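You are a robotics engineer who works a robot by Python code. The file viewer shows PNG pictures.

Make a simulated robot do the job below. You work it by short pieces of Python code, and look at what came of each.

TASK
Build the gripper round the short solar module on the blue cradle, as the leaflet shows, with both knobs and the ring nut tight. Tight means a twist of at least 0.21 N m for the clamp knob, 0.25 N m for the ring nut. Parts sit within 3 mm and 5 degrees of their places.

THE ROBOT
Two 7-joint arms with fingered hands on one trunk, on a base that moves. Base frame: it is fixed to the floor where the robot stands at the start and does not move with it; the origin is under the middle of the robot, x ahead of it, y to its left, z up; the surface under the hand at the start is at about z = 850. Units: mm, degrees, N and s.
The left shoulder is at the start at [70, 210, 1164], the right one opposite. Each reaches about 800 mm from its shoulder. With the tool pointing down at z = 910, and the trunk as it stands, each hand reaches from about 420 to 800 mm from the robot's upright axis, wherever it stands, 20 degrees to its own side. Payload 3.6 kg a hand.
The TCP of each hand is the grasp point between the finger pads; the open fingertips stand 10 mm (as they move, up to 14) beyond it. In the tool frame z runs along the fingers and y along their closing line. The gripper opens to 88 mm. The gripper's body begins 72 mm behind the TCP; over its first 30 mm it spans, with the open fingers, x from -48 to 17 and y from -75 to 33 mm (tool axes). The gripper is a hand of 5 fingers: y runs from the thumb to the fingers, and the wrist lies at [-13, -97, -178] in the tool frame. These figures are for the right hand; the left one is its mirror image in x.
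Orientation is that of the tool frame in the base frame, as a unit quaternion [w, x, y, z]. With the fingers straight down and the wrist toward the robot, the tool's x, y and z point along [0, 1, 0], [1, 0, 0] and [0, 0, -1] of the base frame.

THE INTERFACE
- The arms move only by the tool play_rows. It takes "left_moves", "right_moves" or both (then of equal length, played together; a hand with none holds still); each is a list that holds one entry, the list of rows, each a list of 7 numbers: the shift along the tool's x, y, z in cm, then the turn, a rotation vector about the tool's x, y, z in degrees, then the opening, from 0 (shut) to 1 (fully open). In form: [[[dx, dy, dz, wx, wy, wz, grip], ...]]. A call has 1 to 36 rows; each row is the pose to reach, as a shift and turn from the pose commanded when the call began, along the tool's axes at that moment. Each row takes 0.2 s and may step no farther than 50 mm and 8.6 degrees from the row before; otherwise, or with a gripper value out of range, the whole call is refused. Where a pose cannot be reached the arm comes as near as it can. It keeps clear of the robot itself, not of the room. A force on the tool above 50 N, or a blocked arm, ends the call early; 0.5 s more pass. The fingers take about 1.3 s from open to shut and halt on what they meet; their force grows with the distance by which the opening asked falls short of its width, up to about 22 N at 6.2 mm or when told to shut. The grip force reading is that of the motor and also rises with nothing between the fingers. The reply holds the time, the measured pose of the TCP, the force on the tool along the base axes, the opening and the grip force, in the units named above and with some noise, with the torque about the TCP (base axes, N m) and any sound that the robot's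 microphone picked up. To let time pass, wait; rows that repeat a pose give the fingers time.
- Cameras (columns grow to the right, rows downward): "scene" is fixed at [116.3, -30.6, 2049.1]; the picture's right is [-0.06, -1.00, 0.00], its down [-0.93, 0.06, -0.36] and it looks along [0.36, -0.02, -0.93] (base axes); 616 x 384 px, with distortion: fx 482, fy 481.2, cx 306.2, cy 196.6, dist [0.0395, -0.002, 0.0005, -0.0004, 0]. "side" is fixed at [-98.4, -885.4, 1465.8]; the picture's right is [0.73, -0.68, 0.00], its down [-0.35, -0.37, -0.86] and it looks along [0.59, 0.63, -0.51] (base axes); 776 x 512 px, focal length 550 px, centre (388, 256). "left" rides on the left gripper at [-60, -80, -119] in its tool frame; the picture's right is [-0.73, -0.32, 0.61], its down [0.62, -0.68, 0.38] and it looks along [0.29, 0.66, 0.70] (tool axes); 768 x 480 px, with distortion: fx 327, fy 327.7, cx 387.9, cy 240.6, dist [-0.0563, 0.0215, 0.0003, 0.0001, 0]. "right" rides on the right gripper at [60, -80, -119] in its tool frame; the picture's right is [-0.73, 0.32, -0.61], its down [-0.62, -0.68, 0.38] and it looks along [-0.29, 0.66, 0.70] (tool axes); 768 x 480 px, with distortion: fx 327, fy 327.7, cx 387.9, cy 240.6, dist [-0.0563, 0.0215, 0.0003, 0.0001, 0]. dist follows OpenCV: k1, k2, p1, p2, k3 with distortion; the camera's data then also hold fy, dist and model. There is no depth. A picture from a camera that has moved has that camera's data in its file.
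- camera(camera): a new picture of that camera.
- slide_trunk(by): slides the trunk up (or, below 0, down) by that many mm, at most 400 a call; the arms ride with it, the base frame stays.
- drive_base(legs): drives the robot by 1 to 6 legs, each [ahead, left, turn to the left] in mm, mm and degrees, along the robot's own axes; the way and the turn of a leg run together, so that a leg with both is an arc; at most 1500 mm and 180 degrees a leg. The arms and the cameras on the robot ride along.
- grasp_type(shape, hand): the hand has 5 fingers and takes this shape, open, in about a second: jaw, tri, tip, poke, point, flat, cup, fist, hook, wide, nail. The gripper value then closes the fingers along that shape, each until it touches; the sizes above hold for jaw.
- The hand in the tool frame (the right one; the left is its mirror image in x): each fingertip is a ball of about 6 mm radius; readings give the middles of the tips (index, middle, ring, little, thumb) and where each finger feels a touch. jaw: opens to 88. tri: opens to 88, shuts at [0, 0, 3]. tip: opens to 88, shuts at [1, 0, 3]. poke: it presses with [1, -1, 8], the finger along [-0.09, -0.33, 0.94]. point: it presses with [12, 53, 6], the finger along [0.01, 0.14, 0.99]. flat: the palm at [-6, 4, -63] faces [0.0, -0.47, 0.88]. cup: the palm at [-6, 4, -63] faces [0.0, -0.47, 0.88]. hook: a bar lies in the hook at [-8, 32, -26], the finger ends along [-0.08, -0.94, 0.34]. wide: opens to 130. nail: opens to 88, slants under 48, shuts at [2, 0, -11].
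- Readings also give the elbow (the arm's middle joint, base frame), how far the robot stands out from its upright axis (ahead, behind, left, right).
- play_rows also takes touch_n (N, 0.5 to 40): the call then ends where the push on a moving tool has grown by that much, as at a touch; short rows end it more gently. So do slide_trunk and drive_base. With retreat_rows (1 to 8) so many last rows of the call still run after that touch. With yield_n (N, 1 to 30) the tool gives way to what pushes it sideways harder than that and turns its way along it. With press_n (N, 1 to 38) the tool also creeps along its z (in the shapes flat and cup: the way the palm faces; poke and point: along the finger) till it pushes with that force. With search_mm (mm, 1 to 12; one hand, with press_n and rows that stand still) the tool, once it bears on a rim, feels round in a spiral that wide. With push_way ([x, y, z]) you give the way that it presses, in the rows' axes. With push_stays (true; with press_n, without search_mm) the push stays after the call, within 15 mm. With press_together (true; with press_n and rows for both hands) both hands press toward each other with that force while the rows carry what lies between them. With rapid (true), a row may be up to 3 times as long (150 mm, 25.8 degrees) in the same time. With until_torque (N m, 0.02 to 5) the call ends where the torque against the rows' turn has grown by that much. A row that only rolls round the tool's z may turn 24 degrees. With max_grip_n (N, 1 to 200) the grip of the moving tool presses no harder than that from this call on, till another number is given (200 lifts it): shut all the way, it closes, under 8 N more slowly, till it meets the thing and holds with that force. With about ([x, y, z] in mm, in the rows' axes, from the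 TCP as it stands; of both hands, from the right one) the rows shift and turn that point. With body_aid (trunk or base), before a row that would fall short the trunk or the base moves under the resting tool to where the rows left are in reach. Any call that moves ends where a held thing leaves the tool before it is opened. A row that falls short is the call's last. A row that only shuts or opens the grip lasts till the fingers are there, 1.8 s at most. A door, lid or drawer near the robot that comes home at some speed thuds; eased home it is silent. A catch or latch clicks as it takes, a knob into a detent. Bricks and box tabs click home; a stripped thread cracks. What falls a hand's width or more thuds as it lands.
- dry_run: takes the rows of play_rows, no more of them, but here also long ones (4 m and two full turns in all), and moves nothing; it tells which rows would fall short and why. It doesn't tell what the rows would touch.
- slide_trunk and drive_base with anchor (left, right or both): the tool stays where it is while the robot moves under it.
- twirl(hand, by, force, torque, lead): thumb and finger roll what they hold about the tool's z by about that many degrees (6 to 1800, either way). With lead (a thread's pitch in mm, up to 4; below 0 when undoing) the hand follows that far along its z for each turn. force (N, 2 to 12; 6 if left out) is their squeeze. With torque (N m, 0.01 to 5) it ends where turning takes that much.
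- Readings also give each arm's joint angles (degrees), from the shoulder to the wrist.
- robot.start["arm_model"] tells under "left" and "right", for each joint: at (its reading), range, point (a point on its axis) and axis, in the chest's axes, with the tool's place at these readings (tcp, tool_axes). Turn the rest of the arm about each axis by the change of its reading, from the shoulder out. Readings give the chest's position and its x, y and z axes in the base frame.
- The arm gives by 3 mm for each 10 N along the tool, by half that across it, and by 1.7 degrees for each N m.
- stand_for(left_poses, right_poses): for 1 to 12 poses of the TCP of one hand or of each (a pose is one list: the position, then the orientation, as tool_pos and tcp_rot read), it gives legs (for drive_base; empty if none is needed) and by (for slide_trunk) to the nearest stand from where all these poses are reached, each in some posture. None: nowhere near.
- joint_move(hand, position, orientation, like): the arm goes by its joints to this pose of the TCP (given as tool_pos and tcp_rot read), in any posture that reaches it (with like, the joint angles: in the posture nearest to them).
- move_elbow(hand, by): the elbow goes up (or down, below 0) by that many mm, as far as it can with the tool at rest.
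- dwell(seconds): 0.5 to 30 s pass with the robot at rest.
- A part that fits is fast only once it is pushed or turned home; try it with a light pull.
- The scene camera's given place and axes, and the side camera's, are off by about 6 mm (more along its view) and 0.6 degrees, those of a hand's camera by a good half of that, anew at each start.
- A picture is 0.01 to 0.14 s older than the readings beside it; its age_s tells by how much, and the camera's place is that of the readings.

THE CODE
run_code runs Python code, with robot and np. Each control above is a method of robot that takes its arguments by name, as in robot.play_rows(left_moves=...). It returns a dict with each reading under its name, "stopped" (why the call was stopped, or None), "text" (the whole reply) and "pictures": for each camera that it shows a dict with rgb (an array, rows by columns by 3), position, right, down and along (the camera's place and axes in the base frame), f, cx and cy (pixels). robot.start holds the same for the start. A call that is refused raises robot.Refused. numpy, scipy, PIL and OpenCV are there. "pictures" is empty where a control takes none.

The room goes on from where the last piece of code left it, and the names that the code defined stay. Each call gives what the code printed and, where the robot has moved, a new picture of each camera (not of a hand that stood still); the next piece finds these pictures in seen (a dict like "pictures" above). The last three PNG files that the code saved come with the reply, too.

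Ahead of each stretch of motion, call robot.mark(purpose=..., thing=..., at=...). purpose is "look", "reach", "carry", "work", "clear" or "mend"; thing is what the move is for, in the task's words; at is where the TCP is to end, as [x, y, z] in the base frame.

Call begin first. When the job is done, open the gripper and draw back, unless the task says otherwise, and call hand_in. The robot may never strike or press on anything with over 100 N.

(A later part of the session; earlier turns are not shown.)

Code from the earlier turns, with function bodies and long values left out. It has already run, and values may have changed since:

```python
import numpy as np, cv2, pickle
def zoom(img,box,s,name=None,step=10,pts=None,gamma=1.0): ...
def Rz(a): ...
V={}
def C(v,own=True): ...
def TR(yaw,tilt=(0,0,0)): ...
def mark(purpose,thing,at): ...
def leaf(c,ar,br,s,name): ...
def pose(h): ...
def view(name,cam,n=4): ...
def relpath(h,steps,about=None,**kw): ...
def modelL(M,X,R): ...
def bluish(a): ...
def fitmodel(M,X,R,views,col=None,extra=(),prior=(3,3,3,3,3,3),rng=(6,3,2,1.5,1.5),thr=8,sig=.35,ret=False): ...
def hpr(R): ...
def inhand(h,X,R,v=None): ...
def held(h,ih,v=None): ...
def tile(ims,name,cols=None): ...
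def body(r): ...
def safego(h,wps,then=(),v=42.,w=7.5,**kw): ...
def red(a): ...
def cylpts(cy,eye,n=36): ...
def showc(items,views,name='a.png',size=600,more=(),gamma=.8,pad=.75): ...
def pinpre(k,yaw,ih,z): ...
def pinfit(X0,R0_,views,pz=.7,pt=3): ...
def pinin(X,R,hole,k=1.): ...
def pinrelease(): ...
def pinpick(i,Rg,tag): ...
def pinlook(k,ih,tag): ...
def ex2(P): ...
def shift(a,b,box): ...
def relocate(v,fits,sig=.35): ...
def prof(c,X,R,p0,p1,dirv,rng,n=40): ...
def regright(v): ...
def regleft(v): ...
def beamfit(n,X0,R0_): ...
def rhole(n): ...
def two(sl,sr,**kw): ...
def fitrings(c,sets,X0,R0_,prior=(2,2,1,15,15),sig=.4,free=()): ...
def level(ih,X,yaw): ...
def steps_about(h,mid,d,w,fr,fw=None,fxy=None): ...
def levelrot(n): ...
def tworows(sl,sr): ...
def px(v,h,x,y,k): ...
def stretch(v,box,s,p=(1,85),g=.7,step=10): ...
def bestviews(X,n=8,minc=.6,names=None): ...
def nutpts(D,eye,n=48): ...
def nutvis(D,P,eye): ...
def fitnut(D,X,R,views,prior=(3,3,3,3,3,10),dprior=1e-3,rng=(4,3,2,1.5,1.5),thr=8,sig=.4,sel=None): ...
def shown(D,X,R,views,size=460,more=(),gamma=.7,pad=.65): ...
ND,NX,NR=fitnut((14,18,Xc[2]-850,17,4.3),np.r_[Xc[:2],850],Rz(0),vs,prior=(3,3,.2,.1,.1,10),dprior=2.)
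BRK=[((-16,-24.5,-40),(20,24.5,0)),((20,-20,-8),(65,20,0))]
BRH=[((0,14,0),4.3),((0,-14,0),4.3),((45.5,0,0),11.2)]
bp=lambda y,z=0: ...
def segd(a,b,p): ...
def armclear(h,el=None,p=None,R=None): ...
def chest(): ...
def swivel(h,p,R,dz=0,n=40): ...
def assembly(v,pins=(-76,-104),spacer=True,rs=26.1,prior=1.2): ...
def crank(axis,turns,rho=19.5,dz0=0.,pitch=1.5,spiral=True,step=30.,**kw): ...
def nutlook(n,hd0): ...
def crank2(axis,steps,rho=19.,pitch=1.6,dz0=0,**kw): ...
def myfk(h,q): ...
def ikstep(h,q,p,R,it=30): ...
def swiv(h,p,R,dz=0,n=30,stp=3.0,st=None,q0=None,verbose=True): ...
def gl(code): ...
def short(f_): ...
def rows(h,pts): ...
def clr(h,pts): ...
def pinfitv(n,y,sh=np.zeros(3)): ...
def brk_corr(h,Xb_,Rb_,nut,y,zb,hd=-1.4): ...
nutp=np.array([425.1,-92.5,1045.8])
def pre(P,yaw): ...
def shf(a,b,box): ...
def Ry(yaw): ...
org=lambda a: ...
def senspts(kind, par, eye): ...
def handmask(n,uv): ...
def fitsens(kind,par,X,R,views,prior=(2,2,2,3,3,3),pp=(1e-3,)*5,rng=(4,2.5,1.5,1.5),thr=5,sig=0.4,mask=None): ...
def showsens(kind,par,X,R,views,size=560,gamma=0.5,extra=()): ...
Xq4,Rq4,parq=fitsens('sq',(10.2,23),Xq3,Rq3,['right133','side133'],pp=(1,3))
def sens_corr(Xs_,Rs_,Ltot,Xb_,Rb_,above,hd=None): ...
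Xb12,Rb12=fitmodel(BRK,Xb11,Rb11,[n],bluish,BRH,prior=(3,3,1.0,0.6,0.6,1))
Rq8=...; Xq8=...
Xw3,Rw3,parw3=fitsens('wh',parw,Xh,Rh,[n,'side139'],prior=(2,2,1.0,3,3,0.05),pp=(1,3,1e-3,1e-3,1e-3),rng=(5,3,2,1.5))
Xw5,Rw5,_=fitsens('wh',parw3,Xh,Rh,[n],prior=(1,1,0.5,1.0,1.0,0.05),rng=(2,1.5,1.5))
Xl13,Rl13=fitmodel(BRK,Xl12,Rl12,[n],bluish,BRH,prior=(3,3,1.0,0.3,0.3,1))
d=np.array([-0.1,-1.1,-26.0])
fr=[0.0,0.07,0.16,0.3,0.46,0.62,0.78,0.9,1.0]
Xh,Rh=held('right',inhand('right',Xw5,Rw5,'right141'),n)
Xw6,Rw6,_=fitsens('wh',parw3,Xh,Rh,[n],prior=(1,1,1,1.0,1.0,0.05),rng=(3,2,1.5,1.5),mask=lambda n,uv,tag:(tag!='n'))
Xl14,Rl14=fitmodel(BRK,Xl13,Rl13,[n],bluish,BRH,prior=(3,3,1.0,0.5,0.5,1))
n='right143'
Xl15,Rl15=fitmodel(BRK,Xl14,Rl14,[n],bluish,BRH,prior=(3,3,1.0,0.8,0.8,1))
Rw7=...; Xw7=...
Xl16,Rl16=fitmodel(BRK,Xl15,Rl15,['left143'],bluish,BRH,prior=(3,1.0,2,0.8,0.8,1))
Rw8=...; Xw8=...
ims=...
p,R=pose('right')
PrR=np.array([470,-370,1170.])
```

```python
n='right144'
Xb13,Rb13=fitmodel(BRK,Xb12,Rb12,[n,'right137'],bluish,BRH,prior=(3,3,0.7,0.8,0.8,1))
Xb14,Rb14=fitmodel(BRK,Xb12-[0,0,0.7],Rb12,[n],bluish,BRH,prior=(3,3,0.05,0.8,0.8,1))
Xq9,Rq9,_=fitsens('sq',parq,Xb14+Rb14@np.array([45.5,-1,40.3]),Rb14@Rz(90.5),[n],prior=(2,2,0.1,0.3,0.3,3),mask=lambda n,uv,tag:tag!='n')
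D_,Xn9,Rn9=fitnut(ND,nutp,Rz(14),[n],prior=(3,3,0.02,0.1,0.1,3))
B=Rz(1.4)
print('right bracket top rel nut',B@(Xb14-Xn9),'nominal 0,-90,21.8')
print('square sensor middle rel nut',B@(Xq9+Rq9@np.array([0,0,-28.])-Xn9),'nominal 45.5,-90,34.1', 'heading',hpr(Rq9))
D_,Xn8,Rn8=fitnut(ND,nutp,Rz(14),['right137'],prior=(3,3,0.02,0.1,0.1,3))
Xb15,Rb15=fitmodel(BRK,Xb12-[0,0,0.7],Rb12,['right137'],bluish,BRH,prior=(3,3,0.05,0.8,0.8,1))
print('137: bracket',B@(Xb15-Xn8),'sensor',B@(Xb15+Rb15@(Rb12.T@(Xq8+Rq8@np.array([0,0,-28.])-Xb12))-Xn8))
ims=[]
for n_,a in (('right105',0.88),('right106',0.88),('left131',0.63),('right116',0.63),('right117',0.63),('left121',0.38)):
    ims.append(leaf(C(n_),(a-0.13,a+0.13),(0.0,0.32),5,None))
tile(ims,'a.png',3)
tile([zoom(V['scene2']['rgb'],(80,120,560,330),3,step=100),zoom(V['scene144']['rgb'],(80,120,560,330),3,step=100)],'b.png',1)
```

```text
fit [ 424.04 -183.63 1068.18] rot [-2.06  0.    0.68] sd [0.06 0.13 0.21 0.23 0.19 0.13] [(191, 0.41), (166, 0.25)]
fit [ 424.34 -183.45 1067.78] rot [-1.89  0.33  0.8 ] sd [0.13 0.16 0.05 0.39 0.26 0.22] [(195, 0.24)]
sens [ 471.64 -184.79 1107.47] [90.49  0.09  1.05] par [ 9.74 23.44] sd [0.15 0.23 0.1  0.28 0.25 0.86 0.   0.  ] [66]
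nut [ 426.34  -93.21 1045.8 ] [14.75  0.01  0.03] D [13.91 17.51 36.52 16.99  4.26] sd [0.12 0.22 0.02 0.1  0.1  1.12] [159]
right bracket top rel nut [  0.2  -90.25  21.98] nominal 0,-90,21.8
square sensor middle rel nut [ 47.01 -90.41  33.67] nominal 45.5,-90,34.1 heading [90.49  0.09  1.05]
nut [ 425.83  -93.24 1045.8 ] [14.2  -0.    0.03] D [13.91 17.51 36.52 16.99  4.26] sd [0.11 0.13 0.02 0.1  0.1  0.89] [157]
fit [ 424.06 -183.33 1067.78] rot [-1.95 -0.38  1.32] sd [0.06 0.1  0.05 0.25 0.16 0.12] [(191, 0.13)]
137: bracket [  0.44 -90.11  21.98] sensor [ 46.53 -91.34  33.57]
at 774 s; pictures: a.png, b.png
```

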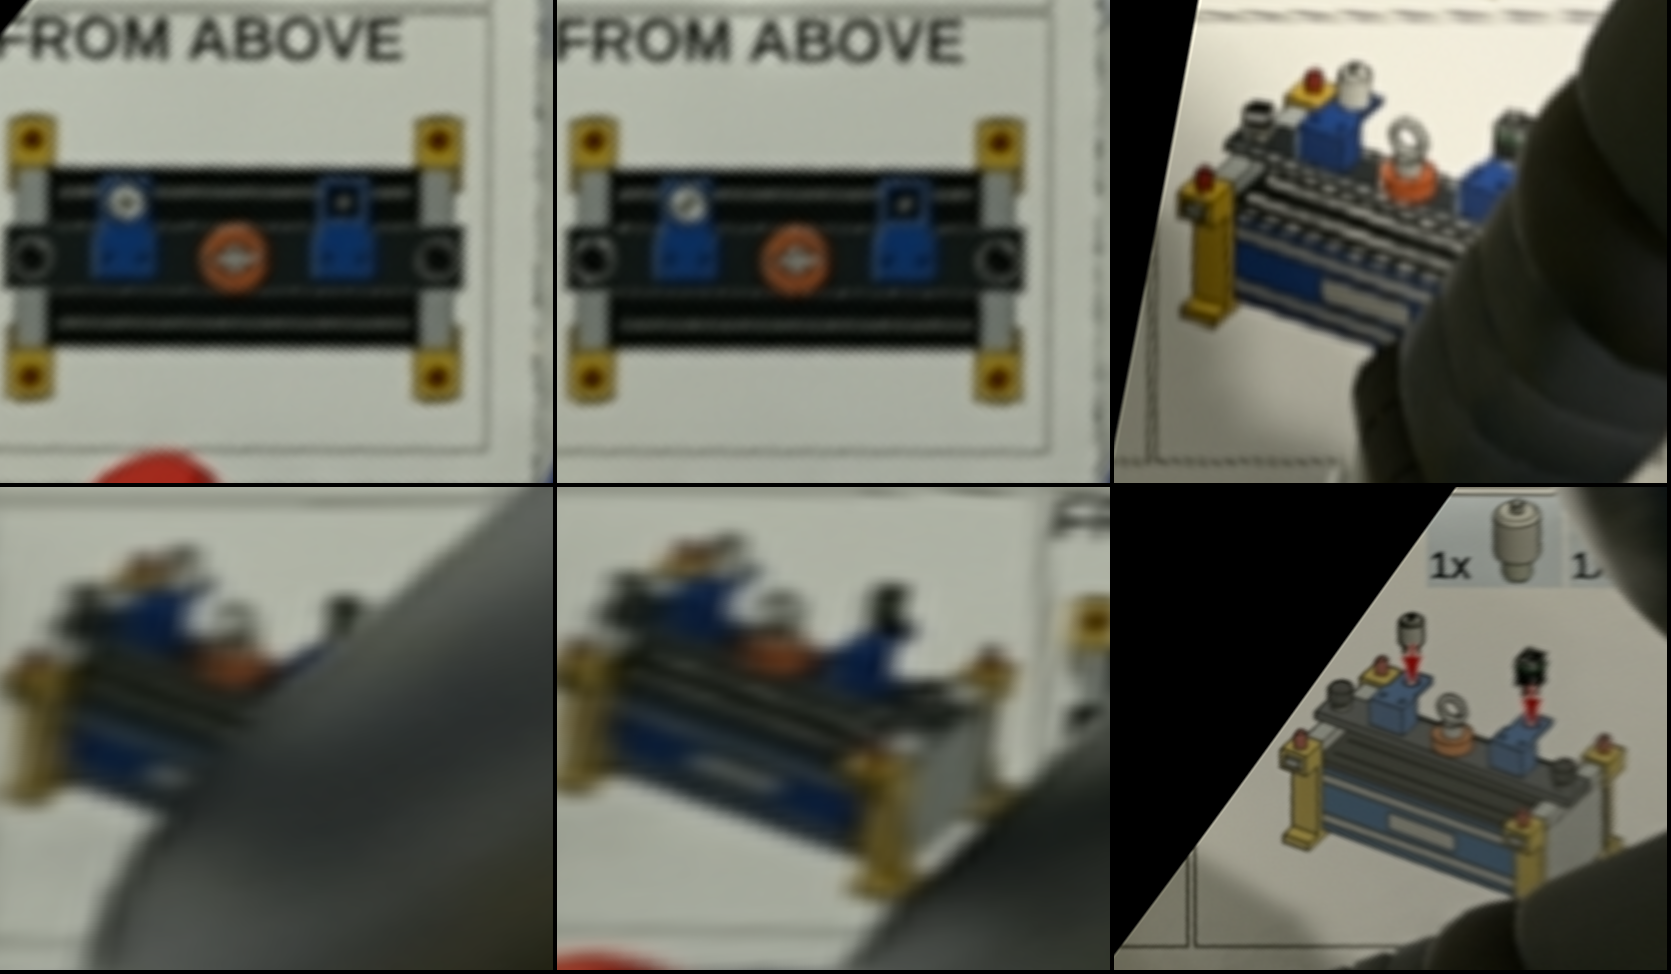

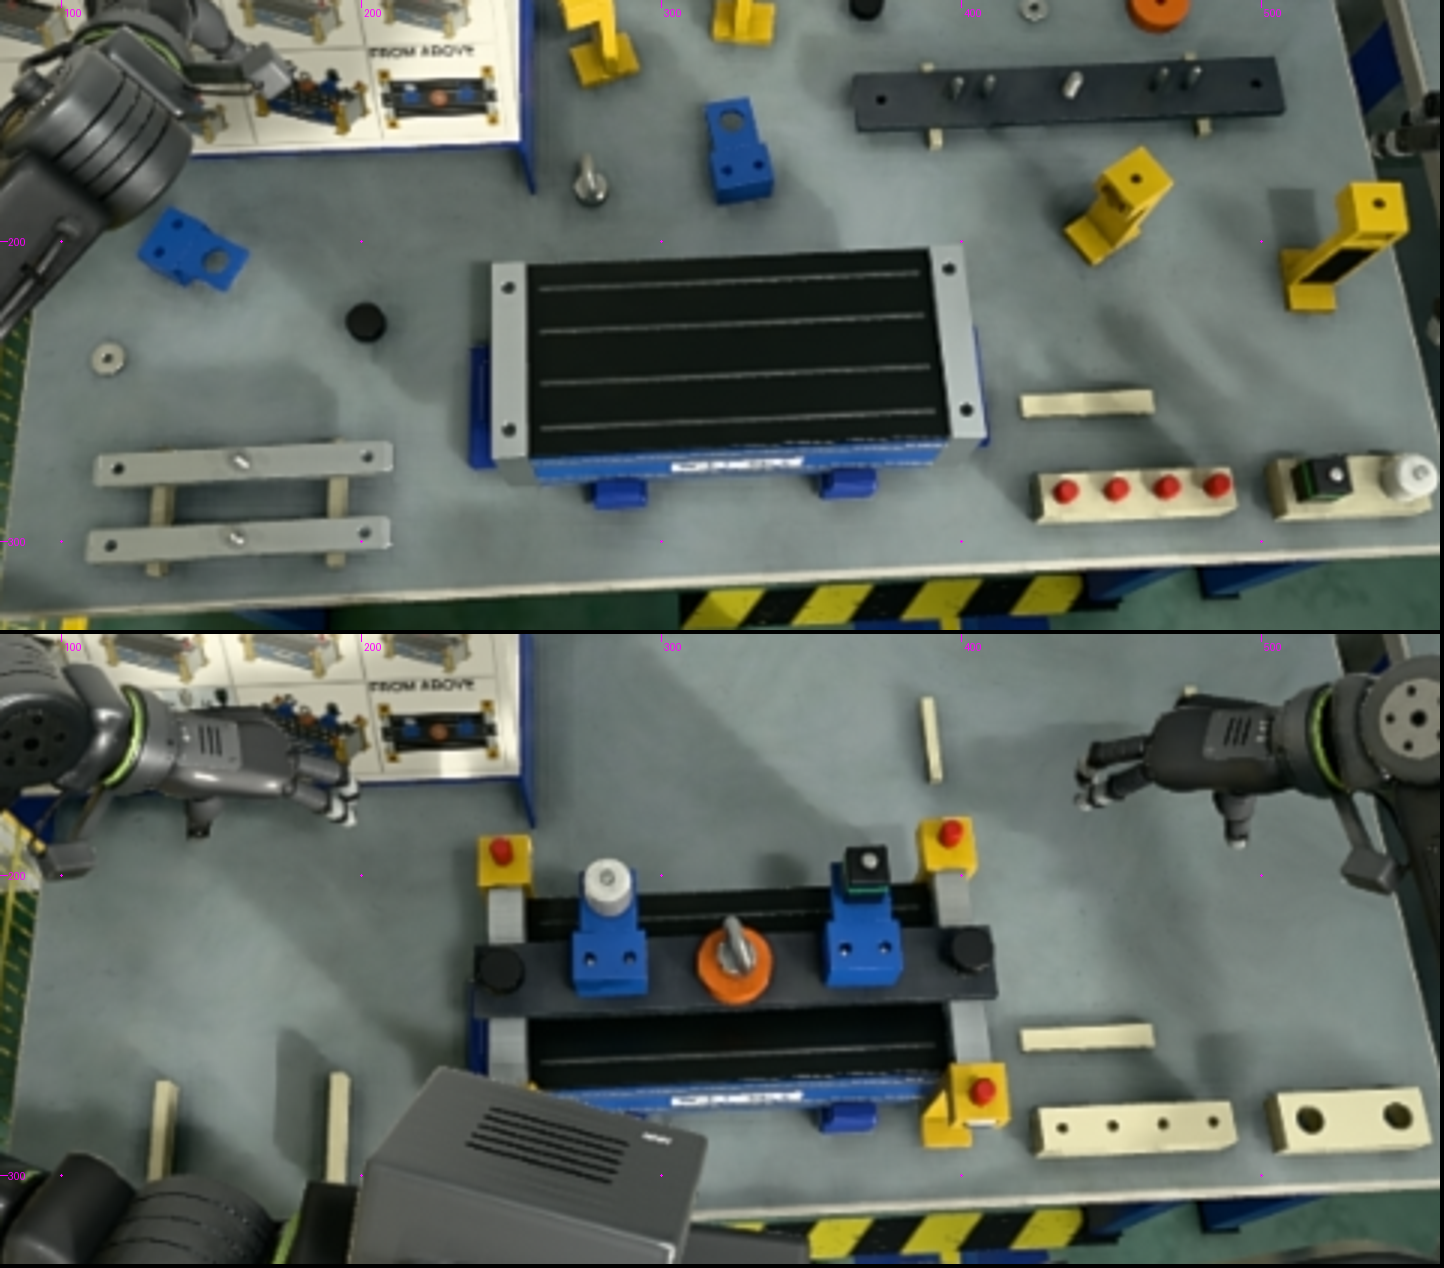

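Request:
hand_in()

```text
Handed in.
```

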